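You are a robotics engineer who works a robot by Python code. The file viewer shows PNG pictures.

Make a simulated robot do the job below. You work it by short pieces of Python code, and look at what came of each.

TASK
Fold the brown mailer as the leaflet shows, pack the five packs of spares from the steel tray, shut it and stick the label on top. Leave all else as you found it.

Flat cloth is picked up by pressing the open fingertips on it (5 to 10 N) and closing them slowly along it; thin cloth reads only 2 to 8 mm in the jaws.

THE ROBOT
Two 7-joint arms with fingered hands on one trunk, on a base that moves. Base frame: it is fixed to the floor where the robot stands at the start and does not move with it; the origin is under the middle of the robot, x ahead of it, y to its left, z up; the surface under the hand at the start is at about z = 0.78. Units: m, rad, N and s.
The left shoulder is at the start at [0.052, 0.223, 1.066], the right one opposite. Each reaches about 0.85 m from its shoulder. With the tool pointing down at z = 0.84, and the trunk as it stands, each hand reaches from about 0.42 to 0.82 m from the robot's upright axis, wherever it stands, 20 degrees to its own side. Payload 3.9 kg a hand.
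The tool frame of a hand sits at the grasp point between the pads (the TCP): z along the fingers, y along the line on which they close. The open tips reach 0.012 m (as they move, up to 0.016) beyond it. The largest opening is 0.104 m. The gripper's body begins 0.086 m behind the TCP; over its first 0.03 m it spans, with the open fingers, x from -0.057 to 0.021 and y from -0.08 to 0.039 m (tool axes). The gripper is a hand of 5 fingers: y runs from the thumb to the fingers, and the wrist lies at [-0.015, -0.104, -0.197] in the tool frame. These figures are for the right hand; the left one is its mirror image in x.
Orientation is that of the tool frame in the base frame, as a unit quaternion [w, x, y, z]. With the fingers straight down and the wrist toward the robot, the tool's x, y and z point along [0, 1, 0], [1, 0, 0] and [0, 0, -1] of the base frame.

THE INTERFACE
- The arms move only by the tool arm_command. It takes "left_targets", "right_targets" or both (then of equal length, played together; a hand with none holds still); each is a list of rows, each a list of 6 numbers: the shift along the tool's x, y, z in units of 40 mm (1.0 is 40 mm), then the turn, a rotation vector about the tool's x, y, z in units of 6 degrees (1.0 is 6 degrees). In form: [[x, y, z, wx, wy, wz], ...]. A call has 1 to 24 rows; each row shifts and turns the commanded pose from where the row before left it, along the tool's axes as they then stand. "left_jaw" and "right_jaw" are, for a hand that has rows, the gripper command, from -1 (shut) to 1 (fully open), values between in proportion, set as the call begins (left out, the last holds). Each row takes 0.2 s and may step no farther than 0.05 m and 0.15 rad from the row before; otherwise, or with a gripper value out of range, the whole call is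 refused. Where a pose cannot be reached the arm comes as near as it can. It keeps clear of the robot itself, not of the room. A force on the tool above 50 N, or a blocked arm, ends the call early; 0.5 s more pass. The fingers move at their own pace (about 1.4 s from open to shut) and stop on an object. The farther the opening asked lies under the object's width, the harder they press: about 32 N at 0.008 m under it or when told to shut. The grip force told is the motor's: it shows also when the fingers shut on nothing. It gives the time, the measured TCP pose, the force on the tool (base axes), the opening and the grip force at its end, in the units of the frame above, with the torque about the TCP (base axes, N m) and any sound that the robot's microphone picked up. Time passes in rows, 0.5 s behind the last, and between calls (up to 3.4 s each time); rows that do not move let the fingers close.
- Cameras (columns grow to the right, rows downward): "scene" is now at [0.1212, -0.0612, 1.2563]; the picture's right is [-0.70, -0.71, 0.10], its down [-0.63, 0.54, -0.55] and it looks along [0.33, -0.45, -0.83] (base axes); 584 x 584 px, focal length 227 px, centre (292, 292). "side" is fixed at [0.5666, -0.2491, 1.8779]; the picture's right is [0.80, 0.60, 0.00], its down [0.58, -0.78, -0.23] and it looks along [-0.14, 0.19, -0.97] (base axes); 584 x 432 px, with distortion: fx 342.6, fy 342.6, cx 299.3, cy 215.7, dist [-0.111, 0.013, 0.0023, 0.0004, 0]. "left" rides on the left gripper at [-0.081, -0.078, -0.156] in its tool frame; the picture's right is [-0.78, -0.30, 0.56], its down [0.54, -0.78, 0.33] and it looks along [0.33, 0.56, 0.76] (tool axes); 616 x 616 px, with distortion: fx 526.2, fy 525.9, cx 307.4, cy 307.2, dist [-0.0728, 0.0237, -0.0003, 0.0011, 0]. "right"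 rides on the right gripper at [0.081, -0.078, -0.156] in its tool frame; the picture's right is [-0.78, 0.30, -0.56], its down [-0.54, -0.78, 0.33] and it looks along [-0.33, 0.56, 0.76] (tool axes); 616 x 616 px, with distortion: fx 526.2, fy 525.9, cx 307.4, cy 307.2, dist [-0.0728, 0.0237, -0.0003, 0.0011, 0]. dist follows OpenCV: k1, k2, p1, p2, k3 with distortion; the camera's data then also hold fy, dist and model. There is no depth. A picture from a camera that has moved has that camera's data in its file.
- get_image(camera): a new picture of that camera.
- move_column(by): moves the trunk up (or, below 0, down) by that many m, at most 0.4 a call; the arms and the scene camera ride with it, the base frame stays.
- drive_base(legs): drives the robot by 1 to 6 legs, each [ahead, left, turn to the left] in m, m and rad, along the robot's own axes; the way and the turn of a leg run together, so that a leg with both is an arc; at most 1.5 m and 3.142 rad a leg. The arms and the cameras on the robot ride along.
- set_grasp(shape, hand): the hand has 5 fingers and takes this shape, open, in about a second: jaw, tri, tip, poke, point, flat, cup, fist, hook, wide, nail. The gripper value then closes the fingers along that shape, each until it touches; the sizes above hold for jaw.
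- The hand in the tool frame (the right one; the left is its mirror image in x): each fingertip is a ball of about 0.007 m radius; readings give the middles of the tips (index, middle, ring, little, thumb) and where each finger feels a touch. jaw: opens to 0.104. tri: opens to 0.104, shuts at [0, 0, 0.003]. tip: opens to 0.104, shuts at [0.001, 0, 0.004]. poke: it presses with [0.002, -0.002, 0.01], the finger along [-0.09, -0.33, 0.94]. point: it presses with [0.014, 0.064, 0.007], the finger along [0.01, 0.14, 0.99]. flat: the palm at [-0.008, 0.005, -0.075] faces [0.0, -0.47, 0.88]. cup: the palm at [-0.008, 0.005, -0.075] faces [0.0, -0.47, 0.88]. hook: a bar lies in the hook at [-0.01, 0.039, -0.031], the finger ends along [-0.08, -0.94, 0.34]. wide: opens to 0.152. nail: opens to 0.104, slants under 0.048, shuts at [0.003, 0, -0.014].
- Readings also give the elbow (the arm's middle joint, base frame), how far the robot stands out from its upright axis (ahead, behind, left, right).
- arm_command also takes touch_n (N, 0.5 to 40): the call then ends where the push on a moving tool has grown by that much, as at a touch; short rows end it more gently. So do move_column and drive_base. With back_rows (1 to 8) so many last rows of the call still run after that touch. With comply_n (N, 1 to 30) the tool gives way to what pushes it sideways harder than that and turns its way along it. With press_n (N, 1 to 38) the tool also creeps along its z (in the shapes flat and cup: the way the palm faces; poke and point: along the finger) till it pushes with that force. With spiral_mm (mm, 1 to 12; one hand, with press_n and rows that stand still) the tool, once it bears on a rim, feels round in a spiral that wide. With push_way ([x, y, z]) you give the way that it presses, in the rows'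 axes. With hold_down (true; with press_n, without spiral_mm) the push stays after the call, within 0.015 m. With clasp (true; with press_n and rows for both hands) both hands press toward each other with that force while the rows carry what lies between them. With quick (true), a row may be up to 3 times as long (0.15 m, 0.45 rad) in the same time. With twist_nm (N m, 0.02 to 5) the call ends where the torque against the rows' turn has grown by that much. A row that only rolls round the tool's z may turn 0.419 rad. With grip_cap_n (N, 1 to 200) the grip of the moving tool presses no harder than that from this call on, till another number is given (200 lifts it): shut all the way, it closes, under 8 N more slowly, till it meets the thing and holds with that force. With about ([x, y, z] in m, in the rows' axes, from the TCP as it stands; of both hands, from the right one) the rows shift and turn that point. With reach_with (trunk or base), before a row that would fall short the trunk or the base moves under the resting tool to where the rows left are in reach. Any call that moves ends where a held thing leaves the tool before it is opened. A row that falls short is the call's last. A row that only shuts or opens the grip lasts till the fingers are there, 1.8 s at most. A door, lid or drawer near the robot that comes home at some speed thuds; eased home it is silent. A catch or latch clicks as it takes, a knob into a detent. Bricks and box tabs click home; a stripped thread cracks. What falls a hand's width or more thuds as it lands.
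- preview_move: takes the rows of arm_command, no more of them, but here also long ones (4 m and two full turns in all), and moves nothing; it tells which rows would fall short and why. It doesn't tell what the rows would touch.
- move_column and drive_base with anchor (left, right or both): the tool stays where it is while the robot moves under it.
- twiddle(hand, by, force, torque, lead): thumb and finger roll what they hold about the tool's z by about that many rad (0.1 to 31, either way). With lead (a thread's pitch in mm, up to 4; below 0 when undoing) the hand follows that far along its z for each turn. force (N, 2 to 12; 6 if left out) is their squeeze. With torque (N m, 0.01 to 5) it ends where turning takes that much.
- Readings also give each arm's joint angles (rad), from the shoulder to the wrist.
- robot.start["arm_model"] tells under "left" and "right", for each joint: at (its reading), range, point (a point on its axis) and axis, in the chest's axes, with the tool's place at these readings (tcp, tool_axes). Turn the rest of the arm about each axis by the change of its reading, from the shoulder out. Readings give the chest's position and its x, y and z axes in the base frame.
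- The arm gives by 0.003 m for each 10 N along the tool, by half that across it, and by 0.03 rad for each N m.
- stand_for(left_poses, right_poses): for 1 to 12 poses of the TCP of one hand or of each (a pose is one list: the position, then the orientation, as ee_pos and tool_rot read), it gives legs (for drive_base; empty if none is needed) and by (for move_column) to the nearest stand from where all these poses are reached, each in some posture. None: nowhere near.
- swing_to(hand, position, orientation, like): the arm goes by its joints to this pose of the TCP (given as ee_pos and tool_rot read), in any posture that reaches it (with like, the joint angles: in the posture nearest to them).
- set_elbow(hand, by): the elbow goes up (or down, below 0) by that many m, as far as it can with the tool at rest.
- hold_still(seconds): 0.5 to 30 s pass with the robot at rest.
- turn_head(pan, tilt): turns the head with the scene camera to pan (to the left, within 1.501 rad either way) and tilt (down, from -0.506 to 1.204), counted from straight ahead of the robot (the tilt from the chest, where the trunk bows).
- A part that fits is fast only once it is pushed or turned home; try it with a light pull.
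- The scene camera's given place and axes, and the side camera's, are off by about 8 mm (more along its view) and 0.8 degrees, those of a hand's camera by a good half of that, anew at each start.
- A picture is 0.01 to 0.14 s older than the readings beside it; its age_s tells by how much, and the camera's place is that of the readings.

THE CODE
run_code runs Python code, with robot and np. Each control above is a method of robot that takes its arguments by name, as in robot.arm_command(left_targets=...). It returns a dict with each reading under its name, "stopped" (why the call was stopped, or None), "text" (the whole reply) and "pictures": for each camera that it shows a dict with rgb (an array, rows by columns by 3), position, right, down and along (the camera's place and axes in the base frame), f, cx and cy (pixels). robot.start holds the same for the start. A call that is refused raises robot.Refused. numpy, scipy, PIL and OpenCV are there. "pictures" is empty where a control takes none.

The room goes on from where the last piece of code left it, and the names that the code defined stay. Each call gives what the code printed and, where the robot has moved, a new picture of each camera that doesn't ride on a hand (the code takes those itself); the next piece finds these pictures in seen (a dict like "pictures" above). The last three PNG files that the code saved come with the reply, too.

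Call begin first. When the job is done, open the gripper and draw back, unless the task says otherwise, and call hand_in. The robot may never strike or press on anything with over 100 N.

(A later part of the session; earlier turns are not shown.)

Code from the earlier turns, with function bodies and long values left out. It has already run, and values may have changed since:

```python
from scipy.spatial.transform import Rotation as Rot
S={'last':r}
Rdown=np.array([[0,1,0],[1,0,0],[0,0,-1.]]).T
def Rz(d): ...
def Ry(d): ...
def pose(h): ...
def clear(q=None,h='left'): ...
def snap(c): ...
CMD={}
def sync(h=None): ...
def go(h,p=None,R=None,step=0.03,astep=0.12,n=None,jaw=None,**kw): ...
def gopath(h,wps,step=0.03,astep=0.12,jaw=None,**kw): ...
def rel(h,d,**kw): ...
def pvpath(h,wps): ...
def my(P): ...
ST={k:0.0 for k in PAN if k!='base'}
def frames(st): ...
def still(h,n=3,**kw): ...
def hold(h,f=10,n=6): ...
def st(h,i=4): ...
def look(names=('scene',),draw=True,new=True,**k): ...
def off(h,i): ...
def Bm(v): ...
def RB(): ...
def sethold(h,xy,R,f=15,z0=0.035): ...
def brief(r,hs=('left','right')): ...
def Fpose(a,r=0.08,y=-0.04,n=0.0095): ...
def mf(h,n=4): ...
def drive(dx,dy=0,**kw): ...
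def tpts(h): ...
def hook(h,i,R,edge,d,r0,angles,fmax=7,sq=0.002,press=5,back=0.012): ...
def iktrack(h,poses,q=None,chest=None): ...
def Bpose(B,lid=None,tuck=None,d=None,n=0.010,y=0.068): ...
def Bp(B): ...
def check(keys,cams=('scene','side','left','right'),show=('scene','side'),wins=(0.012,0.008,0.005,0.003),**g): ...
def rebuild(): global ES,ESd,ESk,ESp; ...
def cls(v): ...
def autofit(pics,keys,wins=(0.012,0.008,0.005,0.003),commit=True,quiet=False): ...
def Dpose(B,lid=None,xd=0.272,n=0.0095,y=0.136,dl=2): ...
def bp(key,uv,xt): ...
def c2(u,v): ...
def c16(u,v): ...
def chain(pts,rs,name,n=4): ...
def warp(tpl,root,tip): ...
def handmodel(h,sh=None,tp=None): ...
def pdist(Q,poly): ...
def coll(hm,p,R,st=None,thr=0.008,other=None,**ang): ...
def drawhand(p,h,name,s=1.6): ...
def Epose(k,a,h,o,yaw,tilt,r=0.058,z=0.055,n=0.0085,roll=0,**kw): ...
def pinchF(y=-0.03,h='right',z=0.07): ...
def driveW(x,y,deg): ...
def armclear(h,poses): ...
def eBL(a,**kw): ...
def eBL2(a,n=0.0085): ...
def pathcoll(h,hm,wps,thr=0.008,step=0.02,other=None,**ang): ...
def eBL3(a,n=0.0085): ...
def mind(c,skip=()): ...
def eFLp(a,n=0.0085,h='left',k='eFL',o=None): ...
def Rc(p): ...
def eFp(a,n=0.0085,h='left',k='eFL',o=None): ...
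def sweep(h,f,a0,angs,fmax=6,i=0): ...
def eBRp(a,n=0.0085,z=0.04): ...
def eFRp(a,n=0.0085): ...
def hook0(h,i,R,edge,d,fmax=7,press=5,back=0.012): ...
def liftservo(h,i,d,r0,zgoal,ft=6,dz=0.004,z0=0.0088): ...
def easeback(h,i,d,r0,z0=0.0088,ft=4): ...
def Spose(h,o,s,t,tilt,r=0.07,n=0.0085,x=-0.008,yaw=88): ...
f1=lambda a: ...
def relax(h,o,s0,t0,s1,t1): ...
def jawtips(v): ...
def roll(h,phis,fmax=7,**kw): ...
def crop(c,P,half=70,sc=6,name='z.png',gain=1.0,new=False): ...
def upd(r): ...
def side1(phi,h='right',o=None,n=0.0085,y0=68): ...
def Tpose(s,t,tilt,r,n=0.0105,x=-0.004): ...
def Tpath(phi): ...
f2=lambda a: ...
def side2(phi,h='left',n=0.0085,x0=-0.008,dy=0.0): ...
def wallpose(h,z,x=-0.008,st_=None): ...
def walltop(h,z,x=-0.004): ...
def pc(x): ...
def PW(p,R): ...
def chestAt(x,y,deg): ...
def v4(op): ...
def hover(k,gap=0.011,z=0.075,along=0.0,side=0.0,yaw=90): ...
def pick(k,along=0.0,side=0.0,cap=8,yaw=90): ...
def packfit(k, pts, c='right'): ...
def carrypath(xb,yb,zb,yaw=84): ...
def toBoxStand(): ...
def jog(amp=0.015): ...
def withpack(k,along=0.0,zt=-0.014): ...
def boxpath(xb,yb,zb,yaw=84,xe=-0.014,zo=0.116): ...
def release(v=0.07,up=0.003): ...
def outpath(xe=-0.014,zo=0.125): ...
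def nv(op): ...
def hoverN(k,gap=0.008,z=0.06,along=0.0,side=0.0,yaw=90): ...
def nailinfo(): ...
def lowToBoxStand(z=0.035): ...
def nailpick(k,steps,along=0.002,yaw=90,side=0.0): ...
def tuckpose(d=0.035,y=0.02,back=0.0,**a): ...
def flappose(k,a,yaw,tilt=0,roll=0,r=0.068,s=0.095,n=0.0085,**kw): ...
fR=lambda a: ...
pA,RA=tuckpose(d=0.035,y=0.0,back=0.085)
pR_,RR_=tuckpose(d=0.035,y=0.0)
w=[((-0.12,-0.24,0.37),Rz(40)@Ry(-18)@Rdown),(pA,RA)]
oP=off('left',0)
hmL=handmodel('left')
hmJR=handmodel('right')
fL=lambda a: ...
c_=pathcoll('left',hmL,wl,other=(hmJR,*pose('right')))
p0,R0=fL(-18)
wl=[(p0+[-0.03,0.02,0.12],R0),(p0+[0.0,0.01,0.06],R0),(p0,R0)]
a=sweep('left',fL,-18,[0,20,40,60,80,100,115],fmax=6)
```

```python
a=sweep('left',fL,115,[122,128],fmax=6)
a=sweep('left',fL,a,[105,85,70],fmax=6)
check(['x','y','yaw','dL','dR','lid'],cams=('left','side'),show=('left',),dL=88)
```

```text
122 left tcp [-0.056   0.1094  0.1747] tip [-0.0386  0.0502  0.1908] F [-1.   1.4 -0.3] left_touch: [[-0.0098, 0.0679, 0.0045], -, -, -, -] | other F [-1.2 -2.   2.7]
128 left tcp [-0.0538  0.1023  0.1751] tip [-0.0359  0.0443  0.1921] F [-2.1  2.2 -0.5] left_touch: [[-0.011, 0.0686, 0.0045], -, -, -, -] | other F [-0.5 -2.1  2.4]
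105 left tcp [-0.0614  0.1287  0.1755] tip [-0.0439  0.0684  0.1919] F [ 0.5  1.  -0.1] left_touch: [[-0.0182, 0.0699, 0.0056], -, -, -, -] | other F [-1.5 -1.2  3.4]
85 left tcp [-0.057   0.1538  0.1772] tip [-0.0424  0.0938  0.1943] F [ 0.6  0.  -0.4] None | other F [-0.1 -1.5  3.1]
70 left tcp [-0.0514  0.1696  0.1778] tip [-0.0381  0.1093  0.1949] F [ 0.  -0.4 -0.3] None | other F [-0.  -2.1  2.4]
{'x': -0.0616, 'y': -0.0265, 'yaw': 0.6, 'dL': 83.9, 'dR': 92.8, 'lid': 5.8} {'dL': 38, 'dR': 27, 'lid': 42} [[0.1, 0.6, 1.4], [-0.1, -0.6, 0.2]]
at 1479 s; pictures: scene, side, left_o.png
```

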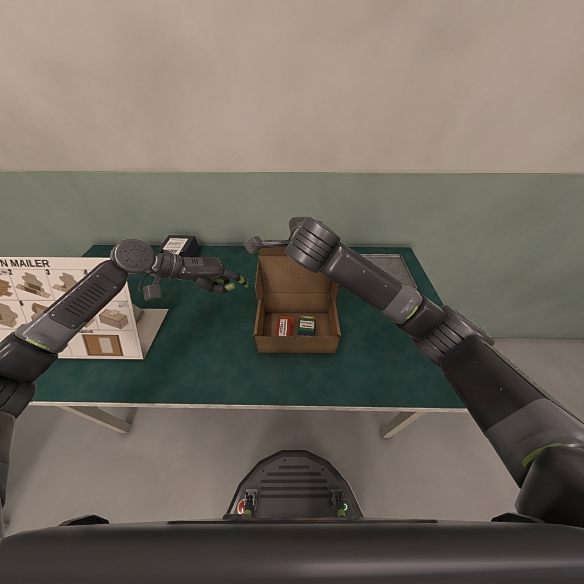

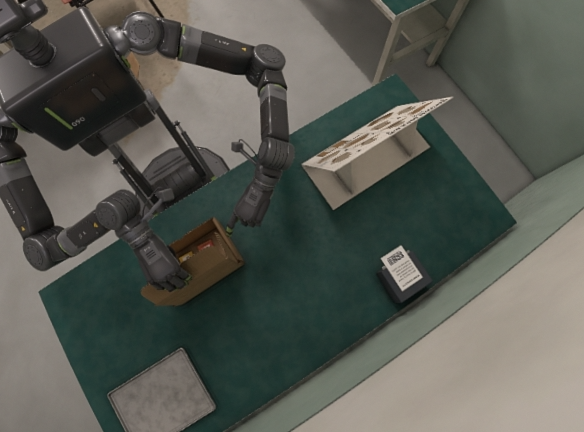

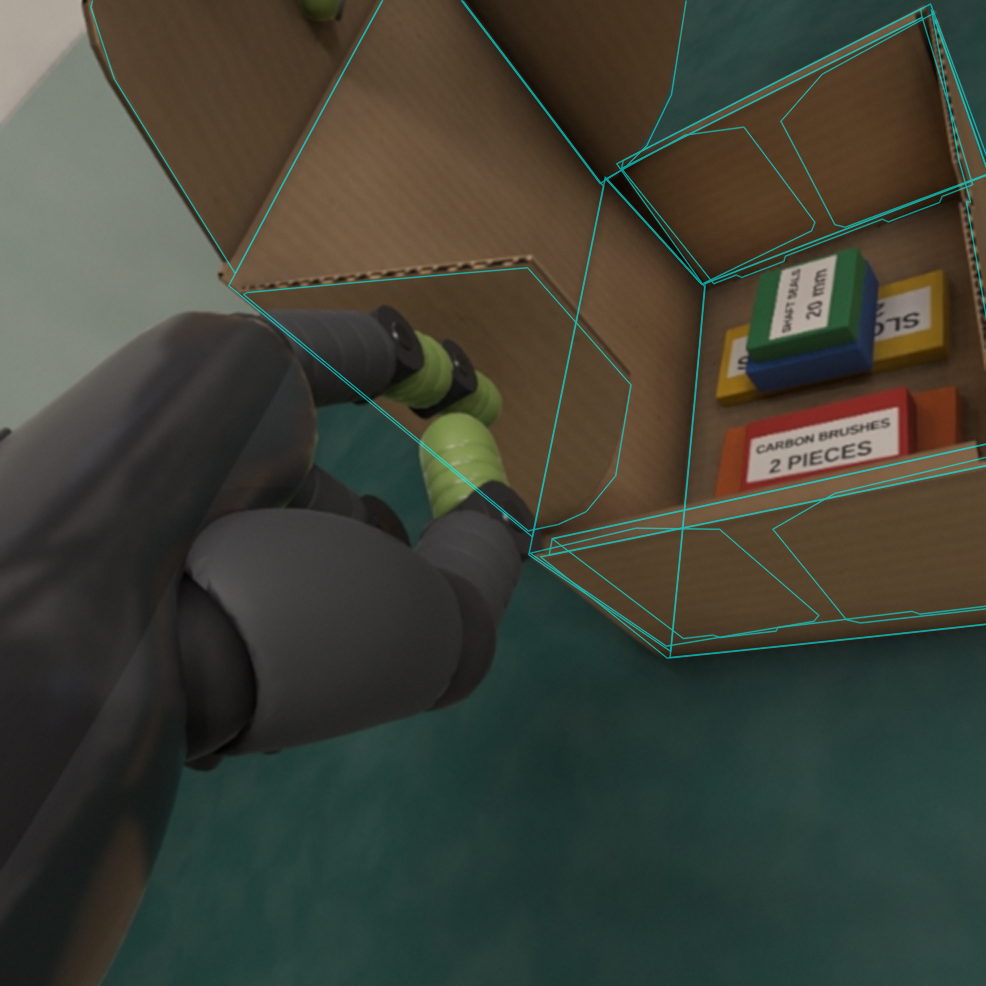

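```python
ST.update(y=-0.0277,x=-0.062,yaw=0.5,lid=5.9)
a=sweep('left',fL,70,[100,120,128,132],fmax=6)
a=sweep('left',fL,a,[105,85,60],fmax=6)
check(['x','y','yaw','dL','dR','lid'],cams=('left','side','scene'),show=('left','scene','side'),dL=88)
```

```text
100 left tcp [-0.0609  0.1354  0.1739] tip [-0.0456  0.0765  0.1887] F [0.2 0.6 0. ] None | other F [-1.2 -1.6  3.6]
120 left tcp [-0.0568  0.1124  0.1755] tip [-0.0386  0.0538  0.1908] F [-0.9  1.3 -0.8] left_touch: [[-0.0094, 0.0687, 0.005], -, -, -, -] | other F [-0.1 -1.1  2.1]
128 left tcp [-0.0526  0.1037  0.1758] tip [-0.0345  0.044   0.1916] F [-0.6  1.3 -0.3] left_touch: [[-0.0109, 0.0692, 0.0047], -, -, -, -] | other F [-0.4 -1.1  3.4]
132 left tcp [-0.0504  0.0983  0.1761] tip [-0.0318  0.0395  0.1927] F [-1.2  1.  -0.2] left_touch: [[-0.0107, 0.0688, 0.0049], -, -, -, -] | other F [-0.3 -0.2  2.1]
105 left tcp [-0.0591  0.1294  0.1754] tip [-0.0418  0.069   0.1925] F [-0.  -0.5 -0.7] None | other F [-0.5 -0.4  2.9]
85 left tcp [-0.0585  0.1542  0.1754] tip [-0.0445  0.0942  0.1904] F [ 0.9  0.2 -0.1] None | other F [-0.4 -0.4  2.2]
60 left tcp [-0.0418  0.1798  0.176 ] tip [-0.0301  0.1193  0.1912] F [ 1.3  0.6 -0.5] None | other F [-0.5 -2.1  4.5]
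{'x': -0.0607, 'y': -0.0276, 'yaw': 0.2, 'dL': 92.7, 'dR': 90.4, 'lid': 6.0} {'dL': 69, 'dR': 34, 'lid': 65} [[0.3, 0.1, 2.3], [-0.7, -0.1, 0.2], [0.4, 0.0, -0.1]]
at 1487 s; pictures: scene, side, left_o.png, scene_o.png, side_o.png
```

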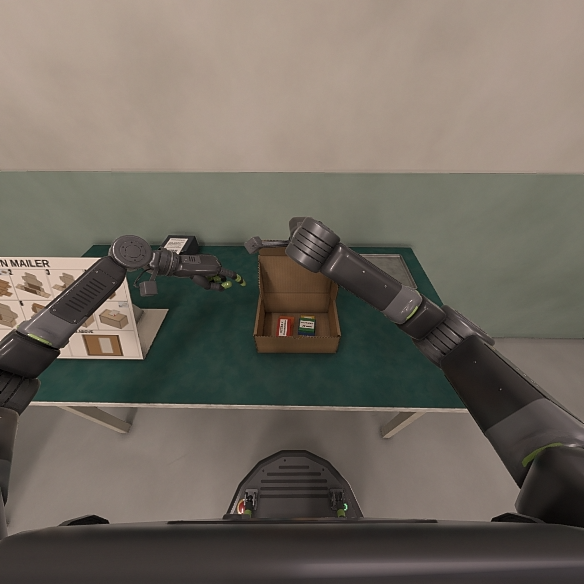

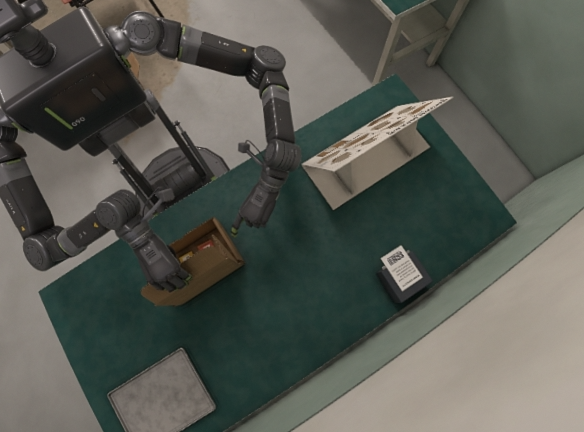

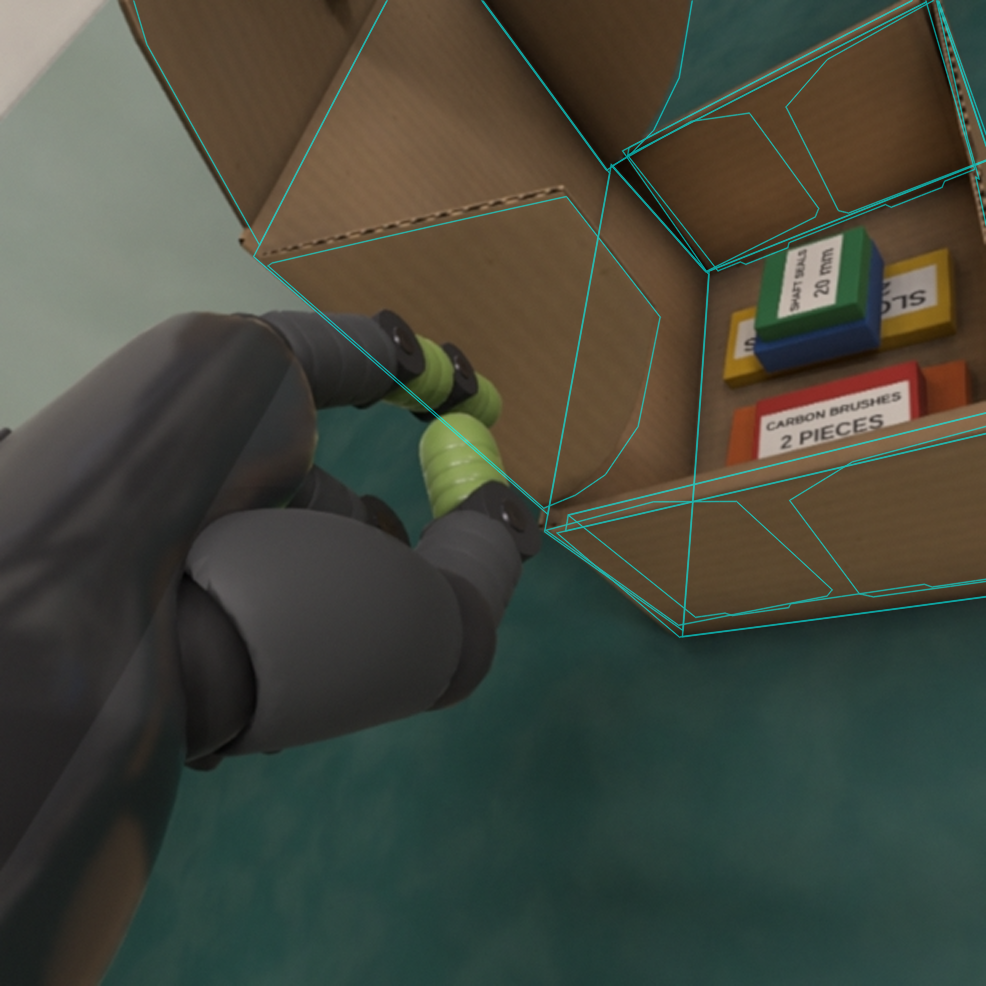

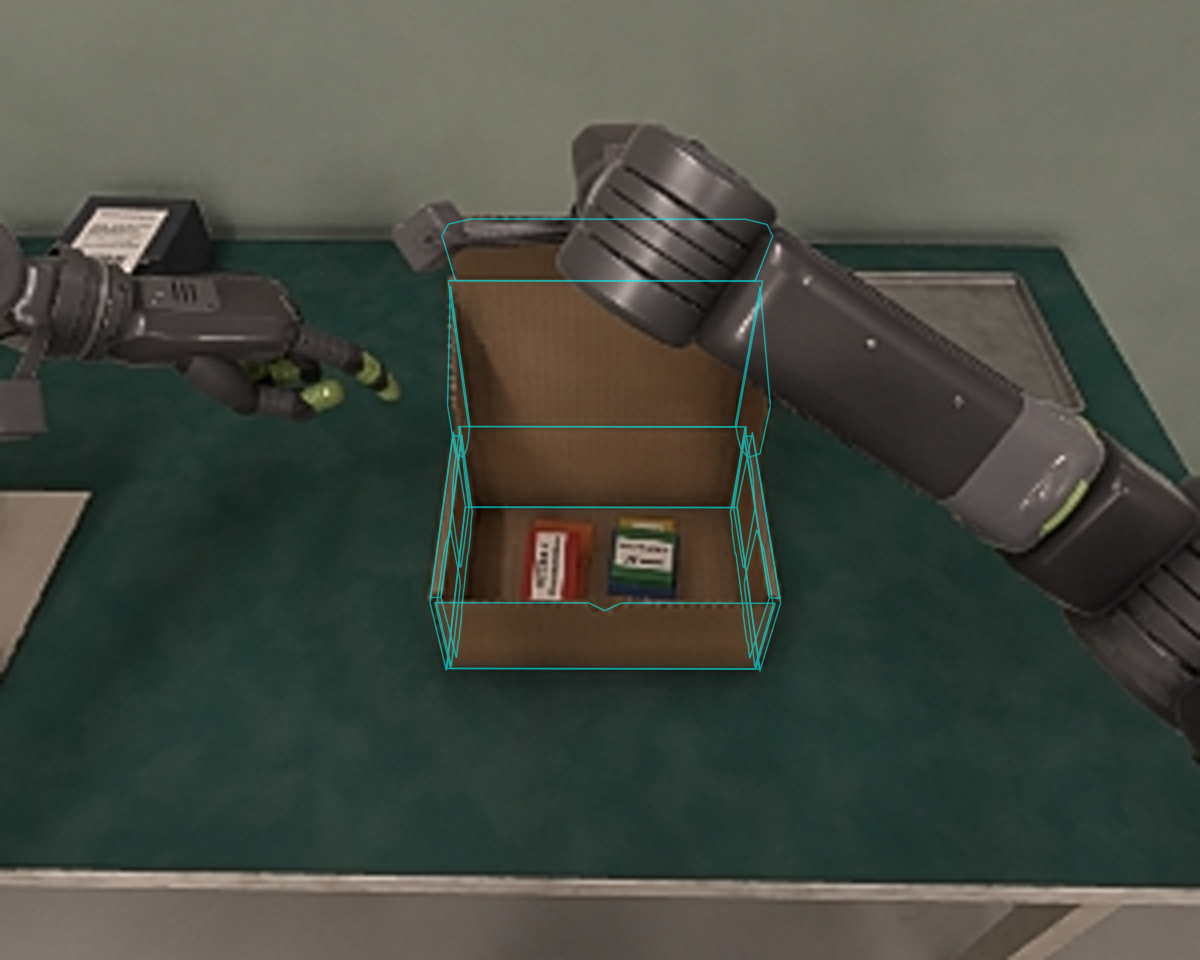

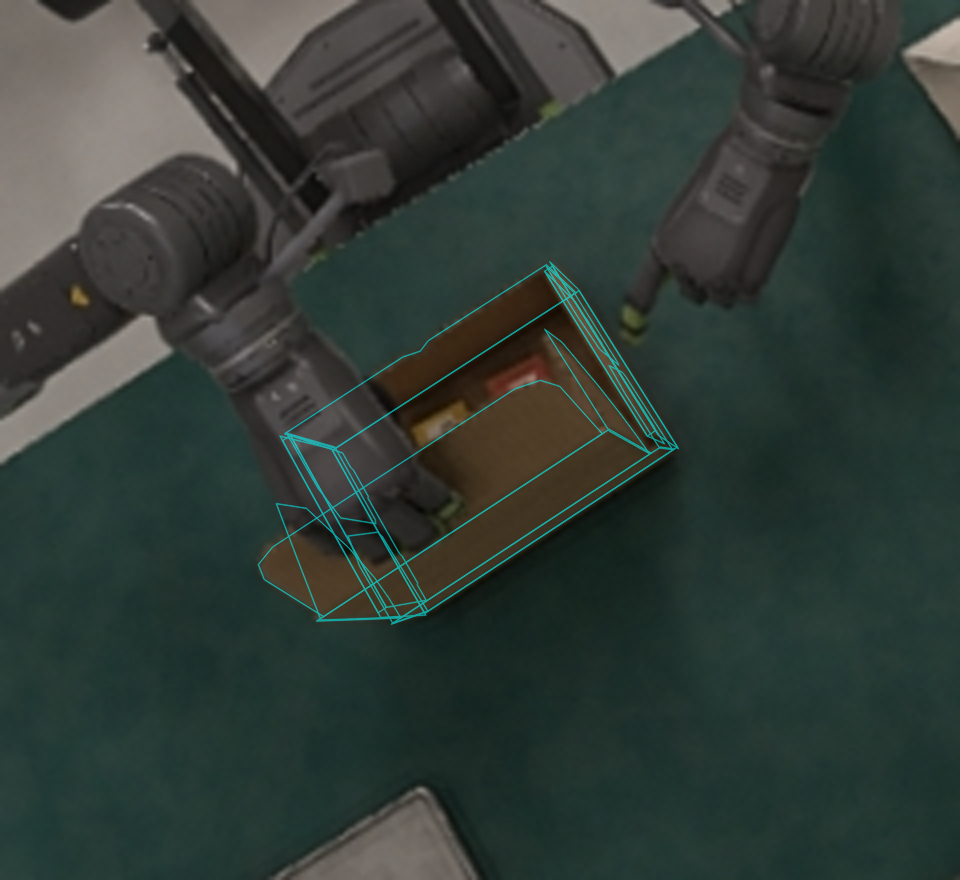

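```python
sync('left'); p,R=CMD['left']; gopath('left',[((-0.09,0.235,0.21),R)],quiet=True); print(clear())
ST.update(x=-0.0612,y=-0.0277,yaw=0.4,dL=92,dR=91,lid=5.9,B=84.3)
pn,Rn=pose('right'); pm,Rm=tuckpose(d=0.035,y=0.0); print((pn-pm).round(4), np.degrees(Rot.from_matrix(Rn@Rm.T).as_rotvec()).round(1))
def tb(phi,lid=None,lag=None):
    lid=np.interp(phi,[25,100],[5.9,0]) if lid is None else lid
    lag=np.interp(phi,[60,100],[0,10]) if lag is None else lag
    p,_=tuckpose(d=0.035,y=0.0,lid=lid,tuck=phi); _,R=tuckpose(d=0.035,y=0.0,lid=lid,tuck=phi-lag)
    return p+(pn-pm),R
for phi in (40,60,80,100):
    p,R=tb(phi); print(phi,p.round(3),[c for c in coll(hmJR,p,R,thr=0.02,other=(hmL,*pose('left')),tuck=phi,lid=np.interp(phi,[25,100],[5.9,0])) if c[0]!='tuck'])
sync('right'); pvpath('right',[tb(a) for a in range(30,101,10)]); _=iktrack('right',[tb(a) for a in range(30,101,10)])
```

```text
0.12
[ 0.0052 -0.0003 -0.0008] [-0.2  1.3  1.6]
40 [ 0.01  -0.028  0.268] [('lid', 'middle_tip', 19.6), ('lid', 'thumb_tip', 19.0)]
60 [ 0.007 -0.028  0.259] [('lid', 'index_tip', 19.2), ('lid', 'middle_tip', 18.4), ('lid', 'thumb_tip', 18.4)]
80 [ 0.006 -0.028  0.249] [('lid', 'index_tip', 18.3), ('lid', 'middle_tip', 17.4), ('lid', 'thumb_tip', 19.0)]
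100 [ 0.009 -0.028  0.237] [('lid', 'index_tip', 17.8), ('lid', 'middle', 19.3), ('lid', 'middle_tip', 17.0), ('lid', 'thumb_tip', 16.7)]
every row is in reach
[ 0.013 -0.027  0.271] [ 1.05  0.25 -1.03  1.82  0.01 -1.54  1.05] err 0.0001 margin 0.47 elbow [-0.26 -0.31  0.26] wrist [-0.18 -0.04  0.39]
[ 0.01  -0.028  0.268] [ 0.99  0.28 -1.1   1.88 -0.19 -1.47  1.13] err 0.0002 margin 0.54 elbow [-0.27 -0.32  0.25] wrist [-0.2  -0.04  0.36]
[ 0.008 -0.028  0.264] [ 0.94  0.31 -1.17  1.89 -0.41 -1.4   1.23] err 0.0002 margin 0.61 elbow [-0.28 -0.33  0.23] wrist [-0.21 -0.04  0.32]
[ 0.007 -0.028  0.259] [ 0.89  0.33 -1.24  1.86 -0.65 -1.33  1.36] err 0.0002 margin 0.65 elbow [-0.3  -0.33  0.22] wrist [-0.22 -0.04  0.28]
[ 0.006 -0.028  0.254] [ 0.85  0.33 -1.28  1.82 -0.83 -1.3   1.46] err 0.0001 margin 0.69 elbow [-0.3  -0.33  0.21] wrist [-0.22 -0.04  0.25]
[ 0.006 -0.028  0.249] [ 0.83  0.33 -1.32  1.75 -1.01 -1.28  1.59] err 0.0002 margin 0.72 elbow [-0.31 -0.33  0.21] wrist [-0.21 -0.04  0.21]
[ 0.007 -0.028  0.243] [ 0.81  0.32 -1.36  1.66 -1.19 -1.29  1.72] err 0.0002 margin 0.72 elbow [-0.31 -0.33  0.2 ] wrist [-0.21 -0.04  0.18]
[ 0.009 -0.028  0.237] [ 0.81  0.3  -1.4   1.54 -1.34 -1.32  1.85] err 0.0002 margin 0.68 elbow [-0.31 -0.32  0.2 ] wrist [-0.2  -0.04  0.15]
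at 1489 s; pictures: scene, side
```

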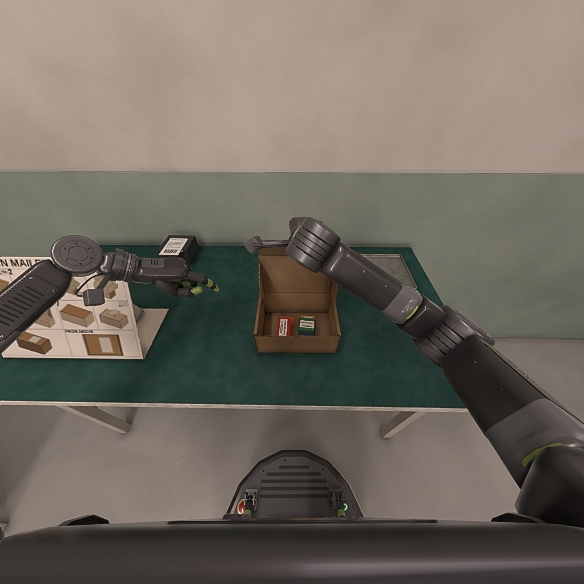

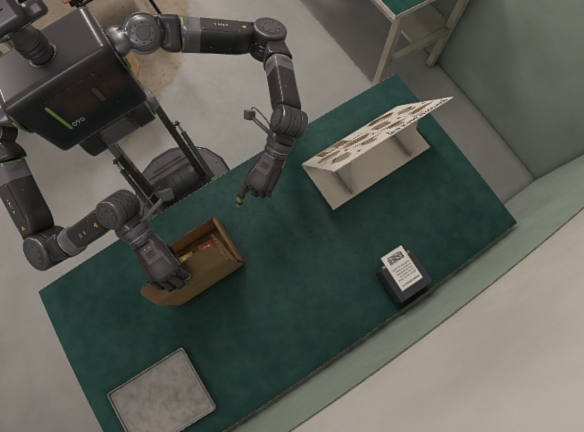

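```python
a=sweep('right',tb,25,[35,45,57,70],fmax=12,i=4)
check(['x','y','yaw','tuck','lid','B'],cams=('left','side'),show=('left','side'),tuck=a-4,lid=np.interp(a,[25,100],[5.9,0]))
```

```text
35 right tcp [ 0.0091 -0.0277  0.2723] tip [ 0.0034 -0.0264  0.2658] F [-1.6 -2.4  4.7] right_touch: [[0.0065, -0.0011, 0.0042], [-0.0094, -0.001, 0.0035], [-0.0268, -0.0023, 0.0002], [-0.0419, -0.0025, -0.0123], [0.0002, -0.0036, 0.0034]] | other F [ 0.1  1.2 -0.5]
45 right tcp [ 0.0075 -0.0267  0.27  ] tip [ 0.0033 -0.0268  0.2626] F [-2.1 -0.9  5.5] right_touch: [[0.0057, 0.0002, 0.0029], [-0.011, -0.0006, 0.0037], [-0.0272, -0.0011, 0.0002], [-0.043, -0.001, -0.012], [-0.0005, -0.004, 0.0039]] | other F [-0.7 -0.5  0.2]
57 right tcp [ 0.0047 -0.0272  0.2668] tip [ 0.0021 -0.0274  0.2587] F [-1.3 -1.5  8.1] right_touch: [[0.0059, 0.0, 0.0026], [-0.0113, -0.001, 0.0026], [-0.0278, -0.0006, 0.0001], [-0.043, 0.0001, -0.0124], [0.0002, -0.0033, 0.0031]] | other F [ 0.   0.2 -0.2]
70 right tcp [ 0.0051 -0.0266  0.2586] tip [ 0.0038 -0.0269  0.2502] F [-1.1  1.1  9.9] right_touch: [[0.0058, 0.0003, 0.0044], [-0.011, -0.0001, 0.0031], [-0.0279, -0.001, -0.0007], [-0.0433, -0.0009, -0.0116], [0.0002, -0.0034, 0.0022]] | other F [ 0.2 -1.  -0.1]
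{'x': -0.0592, 'y': -0.0272, 'yaw': -1.8, 'tuck': 59.4, 'lid': 10.4, 'B': 80.8} {'tuck': 54, 'lid': 63, 'B': 41} [[1.1, -0.5, 2.6], [-1.1, 0.5, 0.0]]
at 1493 s; pictures: scene, side, left_o.png, side_o.png
```

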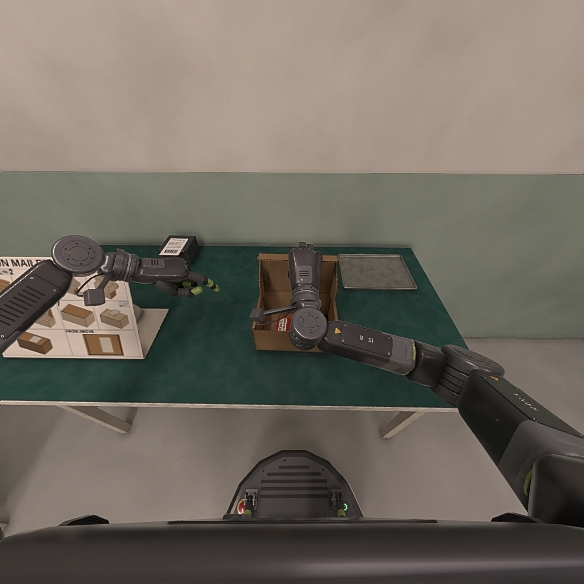

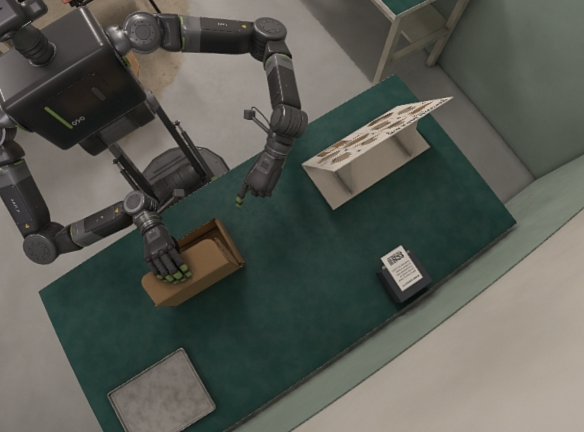

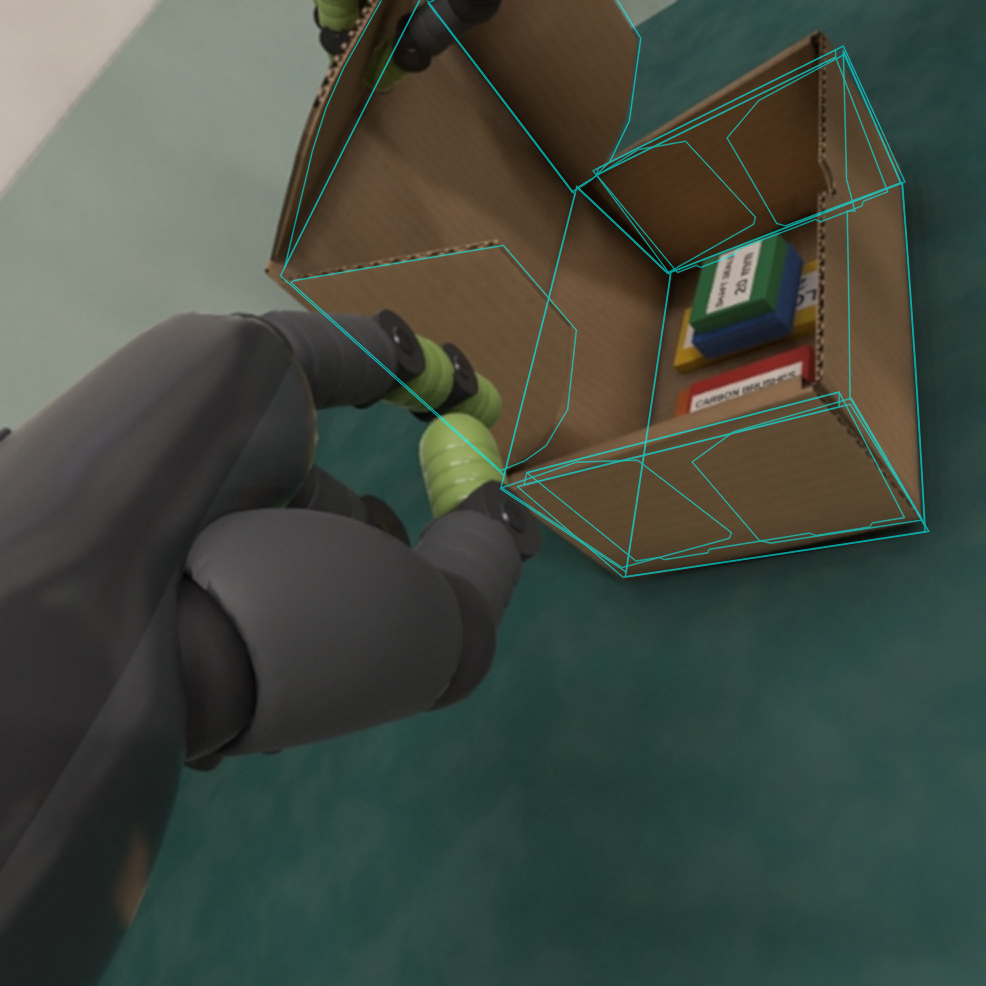

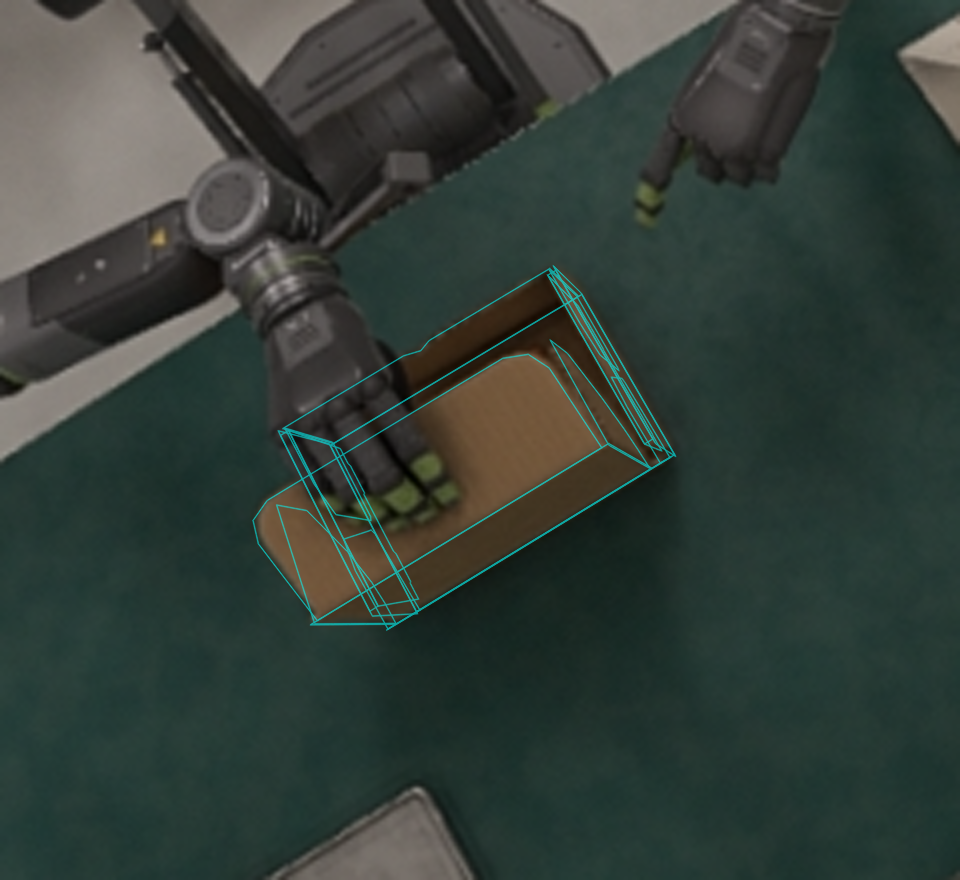

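```python
check(['x','y','z','yaw','pitch','tuck','lid','B'],cams=('left','side','scene'),show=(),pitch=3,z=0.004,B=84.3,lid=10,x=-0.058)
rel('right',(-0.002,0,0.006),step=0.002,quiet=True); st('right',4)
check(['x','y','z','yaw','pitch','tuck','lid','B'],cams=('left','side','scene'),show=('left',),pitch=0.5,z=0.001)
```

```text
{'x': -0.0631, 'y': -0.0244, 'z': 0.0102, 'yaw': -1.9, 'pitch': 5.1, 'tuck': 60.5, 'lid': 12.4, 'B': 83.7} {'tuck': 82, 'lid': 91, 'B': 29} [[0.4, 0.7, 0.3], [0.0, -0.4, -0.1], [-0.4, -0.3, -0.2]]
right tcp [ 0.0022 -0.0256  0.2614] tip [ 0.0009 -0.0259  0.253 ] F [-1.5  1.9  5.4] right_touch: [[0.0052, 0.0, 0.0045], [-0.0115, -0.0005, 0.0035], [-0.0281, -0.0004, 0.0004], [-0.0429, -0.0008, -0.0122], [-0.0002, -0.0037, 0.0017]] | other F [-0.8  0.7 -0.6]
{'x': -0.0554, 'y': -0.0211, 'z': 0.0025, 'yaw': -5.6, 'pitch': 0.1, 'tuck': 80.7, 'lid': 4.9, 'B': 85.6} {'tuck': 57, 'lid': 58, 'B': 37} [[0.6, 0.9, -0.1], [-0.3, -0.5, 0.1], [-0.3, -0.4, 0.0]]
at 1495 s; pictures: scene, side, left_o.png
```

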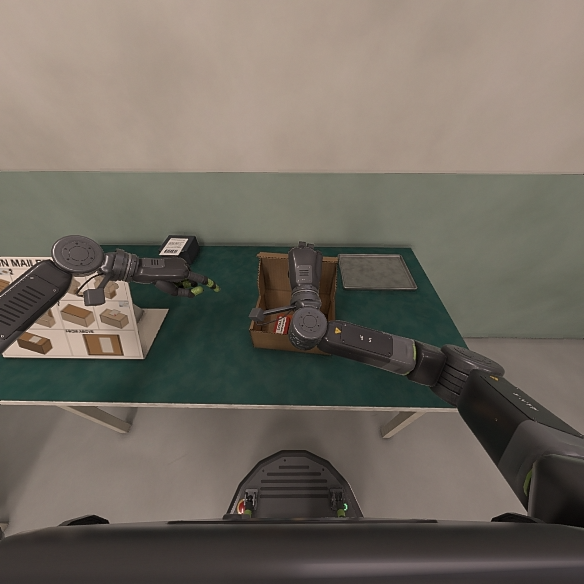

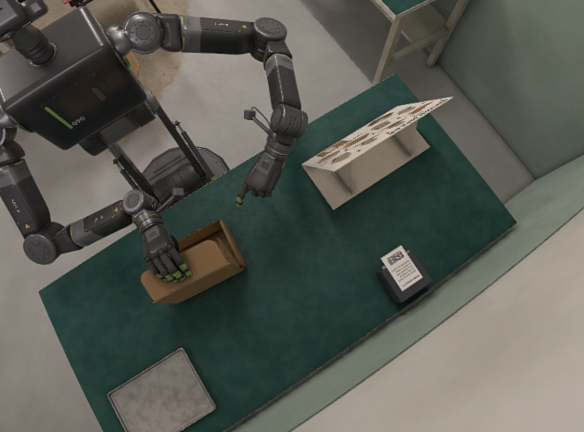

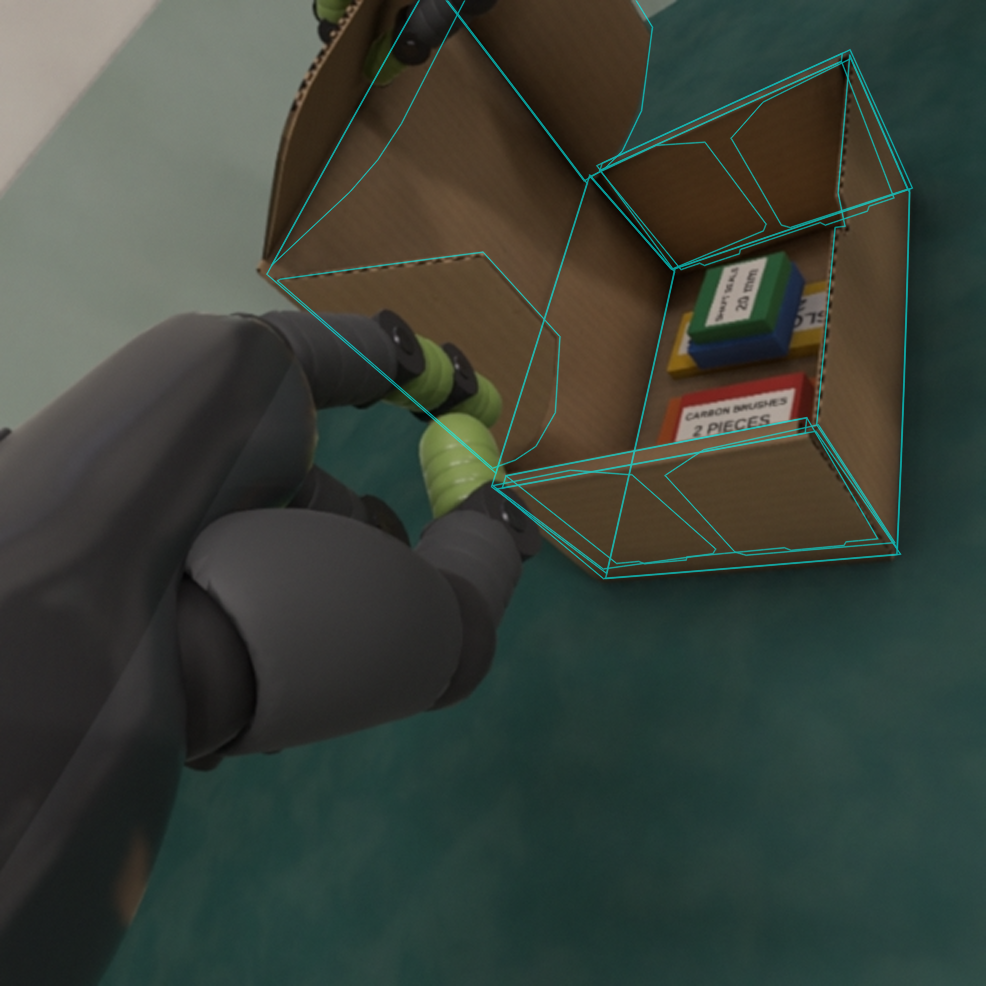

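```python
check(['x','y','yaw','tuck','lid','B'],cams=('left','side','scene'),show=(),pitch=0,z=0,tuck=55)
oP=off('left',0)
def pin(z,x=-0.052,yaw=-75,tilt=5):
    R=RB()@Rz(yaw)@Ry(tilt)@Rdown
    return Bm((x,0.1145,z))-R@oP,R
wl=[pin(0.14),pin(0.112)]
sync('left'); print(pathcoll('left',hmL,wl,thr=0.012,other=(hmJR,*pose('right')))); armclear('left',wl); 
for phi in (80,100): print(coll(hmL,*pin(0.105),thr=0.01,other=(hmJR,*tb(phi))))
gopath('left',wl,step=0.02,quiet=True); print(clear()); sync('left')
go('left',*pin(0.098),step=0.002,touch_n=3,quiet=True); st('left',0)
S['left']=snap('left'); look(('left',),new=False)
```

```text
{'x': -0.0548, 'y': -0.0208, 'yaw': -5.7, 'tuck': 51.2, 'lid': 6.4, 'B': 84.7} {'tuck': 74, 'lid': 64, 'B': 40} [[0.4, 0.1, 1.3], [-0.8, 0.2, 0.2], [0.4, -0.2, 0.9]]
{('eFL', 'index_tip'): 9.0, ('sL', 'index'): 8.9, ('sL', 'index_tip'): 5.4, ('pL', 'index'): 8.8, ('pL', 'index_tip'): 5.4, ('iL', 'index'): 9.9, ('iL', 'index_tip'): 6.8}
err mm, margin, leaflet [(np.float64(0.1), 0.65, 0.17), (np.float64(0.0), 0.7, 0.159)]
[('eFL', 'index', 5.5), ('eFL', 'index_tip', 2.3), ('sL', 'index', 1.9), ('sL', 'index_tip', -1.6), ('pL', 'index', 1.8), ('pL', 'index_tip', -1.6), ('iL', 'index', 3.5), ('iL', 'index_tip', 0.9)]
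[('eFL', 'index', 5.5), ('eFL', 'index_tip', 2.3), ('sL', 'index', 1.9), ('sL', 'index_tip', -1.6), ('pL', 'index', 1.8), ('pL', 'index_tip', -1.6), ('iL', 'index', 3.5), ('iL', 'index_tip', 0.9)]
0.159
t=1498.8 STOP:stopped in row 8 (left hand): the force on the tool changed by as much as was asked; the c | left p=[-0.09    0.1589  0.1092] F=[ 0.2 -0.   1.6] op=0.0963 g=0.0 el=[-0.34  0.42  0.28]
left tcp [-0.09    0.1589  0.1092] tip [-0.0938  0.0958  0.1033] F [ 0.2 -0.   1.6] left_touch: [[-0.0133, 0.0629, 0.0051], -, -, -, -] | other F [-0.2 -0.7  4.4]
at 1499 s; pictures: scene, side, left_o.png
```

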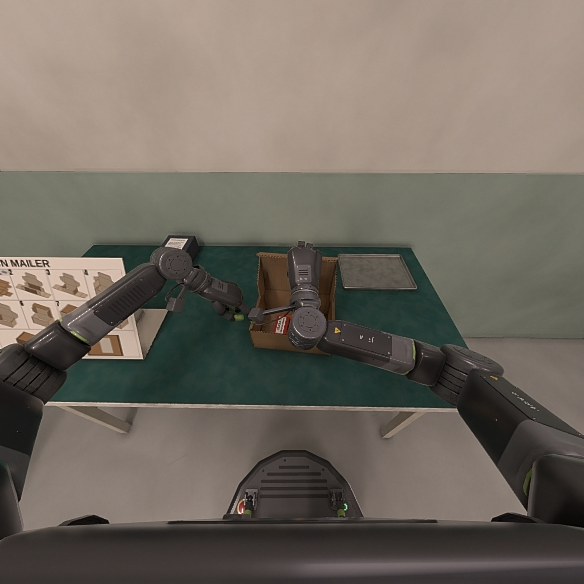

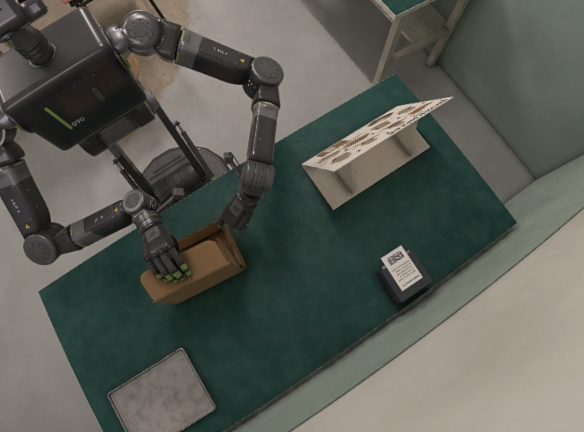

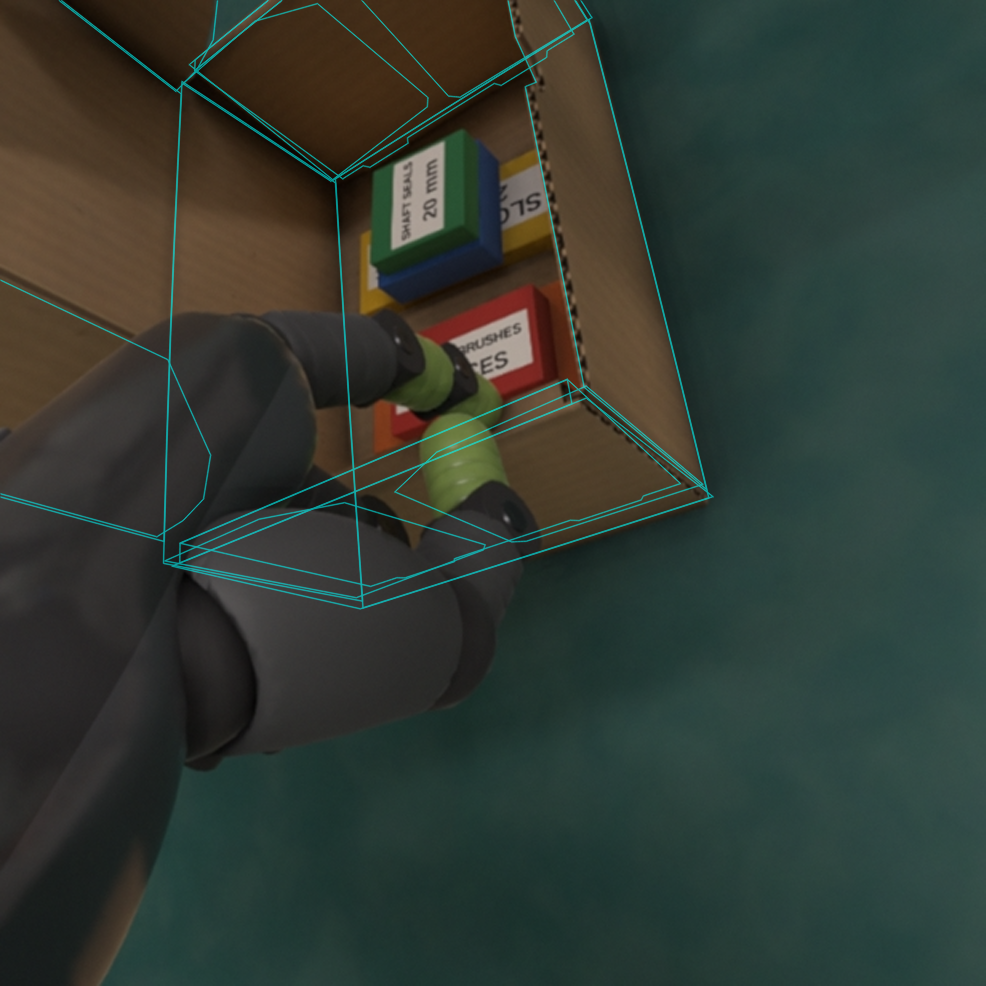

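```python
hold('left',6,6); st('left',0)
sync('right'); pn,Rn=pose('right')
Rt,tt=frames(ST)['tuck']; loc=Rt.T@(pn-tt); print('pinch in tuck frame',loc.round(4))
_,Rm=tuckpose(); print('hand vs tuck',np.degrees(Rot.from_matrix(Rm.T@Rn).as_rotvec()).round(1))
phi0=ST['tuck']; lid0=ST['lid']; dR0=Rot.from_matrix(Rm.T@Rn).as_rotvec()
def tb(phi):
    u=(phi-phi0)/(100-phi0); lid=lid0+(0-lid0)*u
    s=dict(ST); s.update(lid=lid,tuck=phi); Rt,tt=frames(s)['tuck']
    _,R=tuckpose(lid=lid,tuck=phi); 
    return Rt@loc+tt-[0,0,0.002*min(1,u*3)], R@Rot.from_rotvec(dR0*max(0,1-u*1.0)+np.array([0,0,0])).as_matrix()
for phi in (70,85,100):
    p,R=tb(phi); print(phi,p.round(3),R[:,2].round(2),[c for c in coll(hmJR,p,R,thr=0.015,other=(hmL,*pose('left')),tuck=phi,lid=lid0*(100-phi)/(100-phi0)) if c[0]!='tuck'])
```

```text
t=1500.3 | left p=[-0.0906  0.1585  0.1079] F=[0.3 1.6 5.3] op=0.0963 g=0.1 el=[-0.34  0.41  0.28]
left tcp [-0.0906  0.1585  0.1079] tip [-0.095   0.0946  0.104 ] F [0.3 1.6 5.3] left_touch: [[-0.0141, 0.0625, 0.0042], -, -, -, -] | other F [-1.4 -0.5  1.8]
pinch in tuck frame [ 0.3492  0.001  -0.0009]
hand vs tuck [-12.    4.7  -4.2]
70 [ 0.004 -0.026  0.254] [ 0.97 -0.04 -0.24] []
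85 [ 0.007 -0.026  0.246] [ 0.99 -0.07 -0.08] []
100 [ 0.011 -0.026  0.239] [ 0.99 -0.1   0.08] [('F', 'wrist', -5.0), ('F', 'wrist_tip', -7.2)]
at 1500 s; pictures: scene, side
```

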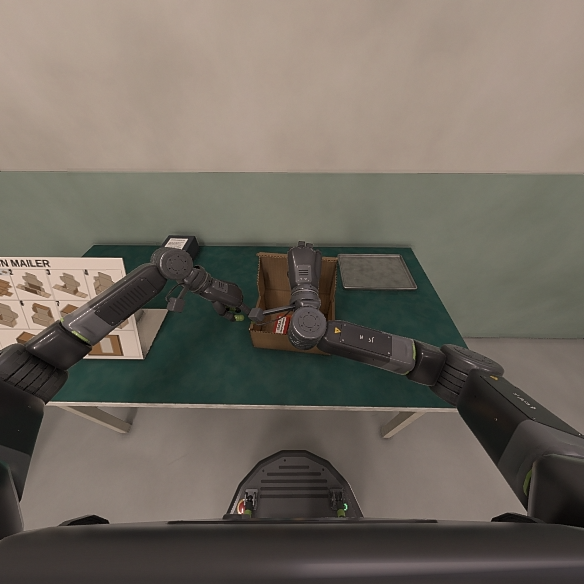

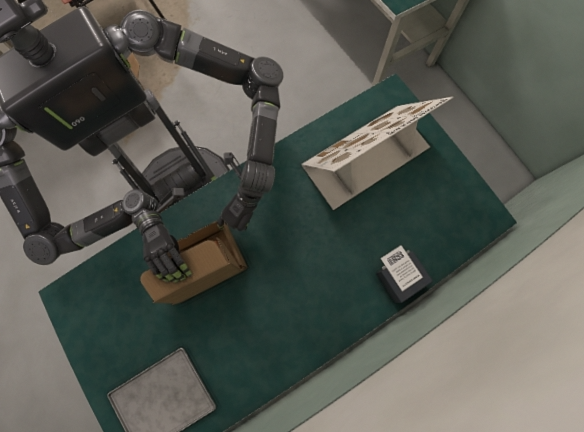

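```python
def tb(phi):
    u=(phi-phi0)/(100-phi0); lid=lid0+(0-lid0)*u
    s=dict(ST0); s.update(lid=lid,tuck=phi); Rt,tt=frames(s)['tuck']
    R=np.c_[Rt[:,1],-Rt[:,2],-Rt[:,0]]
    v=dR0*max(0,1-u*1.5); v[0]=np.radians(-12+u*23)
    return Rt@loc+tt-[0,0,0.002*min(1,u*3)], R@Rot.from_rotvec(v).as_matrix()
ST0=dict(ST)
for phi in (70,85,100,104):
    p,R=tb(phi); print(phi,p.round(3),R[:,2].round(2),[c for c in coll(hmJR,p,R,thr=0.02,other=(hmL,*pose('left')),tuck=phi,lid=lid0*(100-phi)/(100-phi0)) if c[0] not in('tuck','lid')])
a=sweep('right',tb,phi0,[62,73,85],fmax=13,i=4)
check(['x','y','yaw','tuck','lid','B'],cams=('left','side','scene'),show=('left','side'),tuck=a-4,lid=2)
```

```text
70 [ 0.004 -0.026  0.254] [ 0.95 -0.06 -0.31] []
85 [ 0.007 -0.026  0.246] [ 0.97 -0.1  -0.21] []
100 [ 0.011 -0.026  0.239] [ 0.99 -0.1  -0.11] []
104 [ 0.013 -0.027  0.237] [ 0.99 -0.1  -0.08] []
62 right tcp [ 0.0007 -0.0251  0.2599] tip [ 0.0001 -0.0254  0.2515] F [-1.9  1.2  7.2] right_touch: [[0.0062, -0.0004, 0.0036], [-0.0108, -0.0011, 0.0024], [-0.0272, -0.0011, -0.0003], [-0.0442, -0.0009, -0.0119], [-0.0003, -0.0026, 0.0021]] | other F [0.9 0.7 5.1]
73 right tcp [ 0.0012 -0.0259  0.2548] tip [ 0.0013 -0.0261  0.2463] F [-1.6 -0.3  8.4] right_touch: [[0.0063, 0.0003, 0.0042], [-0.011, 0.0, 0.0031], [-0.0272, -0.0007, 0.0006], [-0.0437, -0.0013, -0.0103], [0.0005, -0.0027, 0.002]] | other F [-0.6  0.4  6.2]
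85 right tcp [ 0.0044 -0.0273  0.2511] tip [ 0.0051 -0.0275  0.2427] F [-1.   0.6  8.8] right_touch: [[0.0065, -0.0002, 0.0045], [-0.0127, 0.0002, 0.0051], [-0.0268, 0.0003, 0.001], [-0.0439, -0.0014, -0.0124], [-0.0002, -0.0036, 0.0019]] | other F [-0.4  0.7  6.8]
{'x': -0.055, 'y': -0.021, 'yaw': -5.9, 'tuck': 83.3, 'lid': 5.5, 'B': 84.2} {'tuck': 73, 'lid': 59, 'B': 41} [[-0.2, 0.1, 0.0], [-0.2, -0.1, 0.1], [0.4, 0.0, 0.9]]
at 1504 s; pictures: scene, side, left_o.png, side_o.png
```

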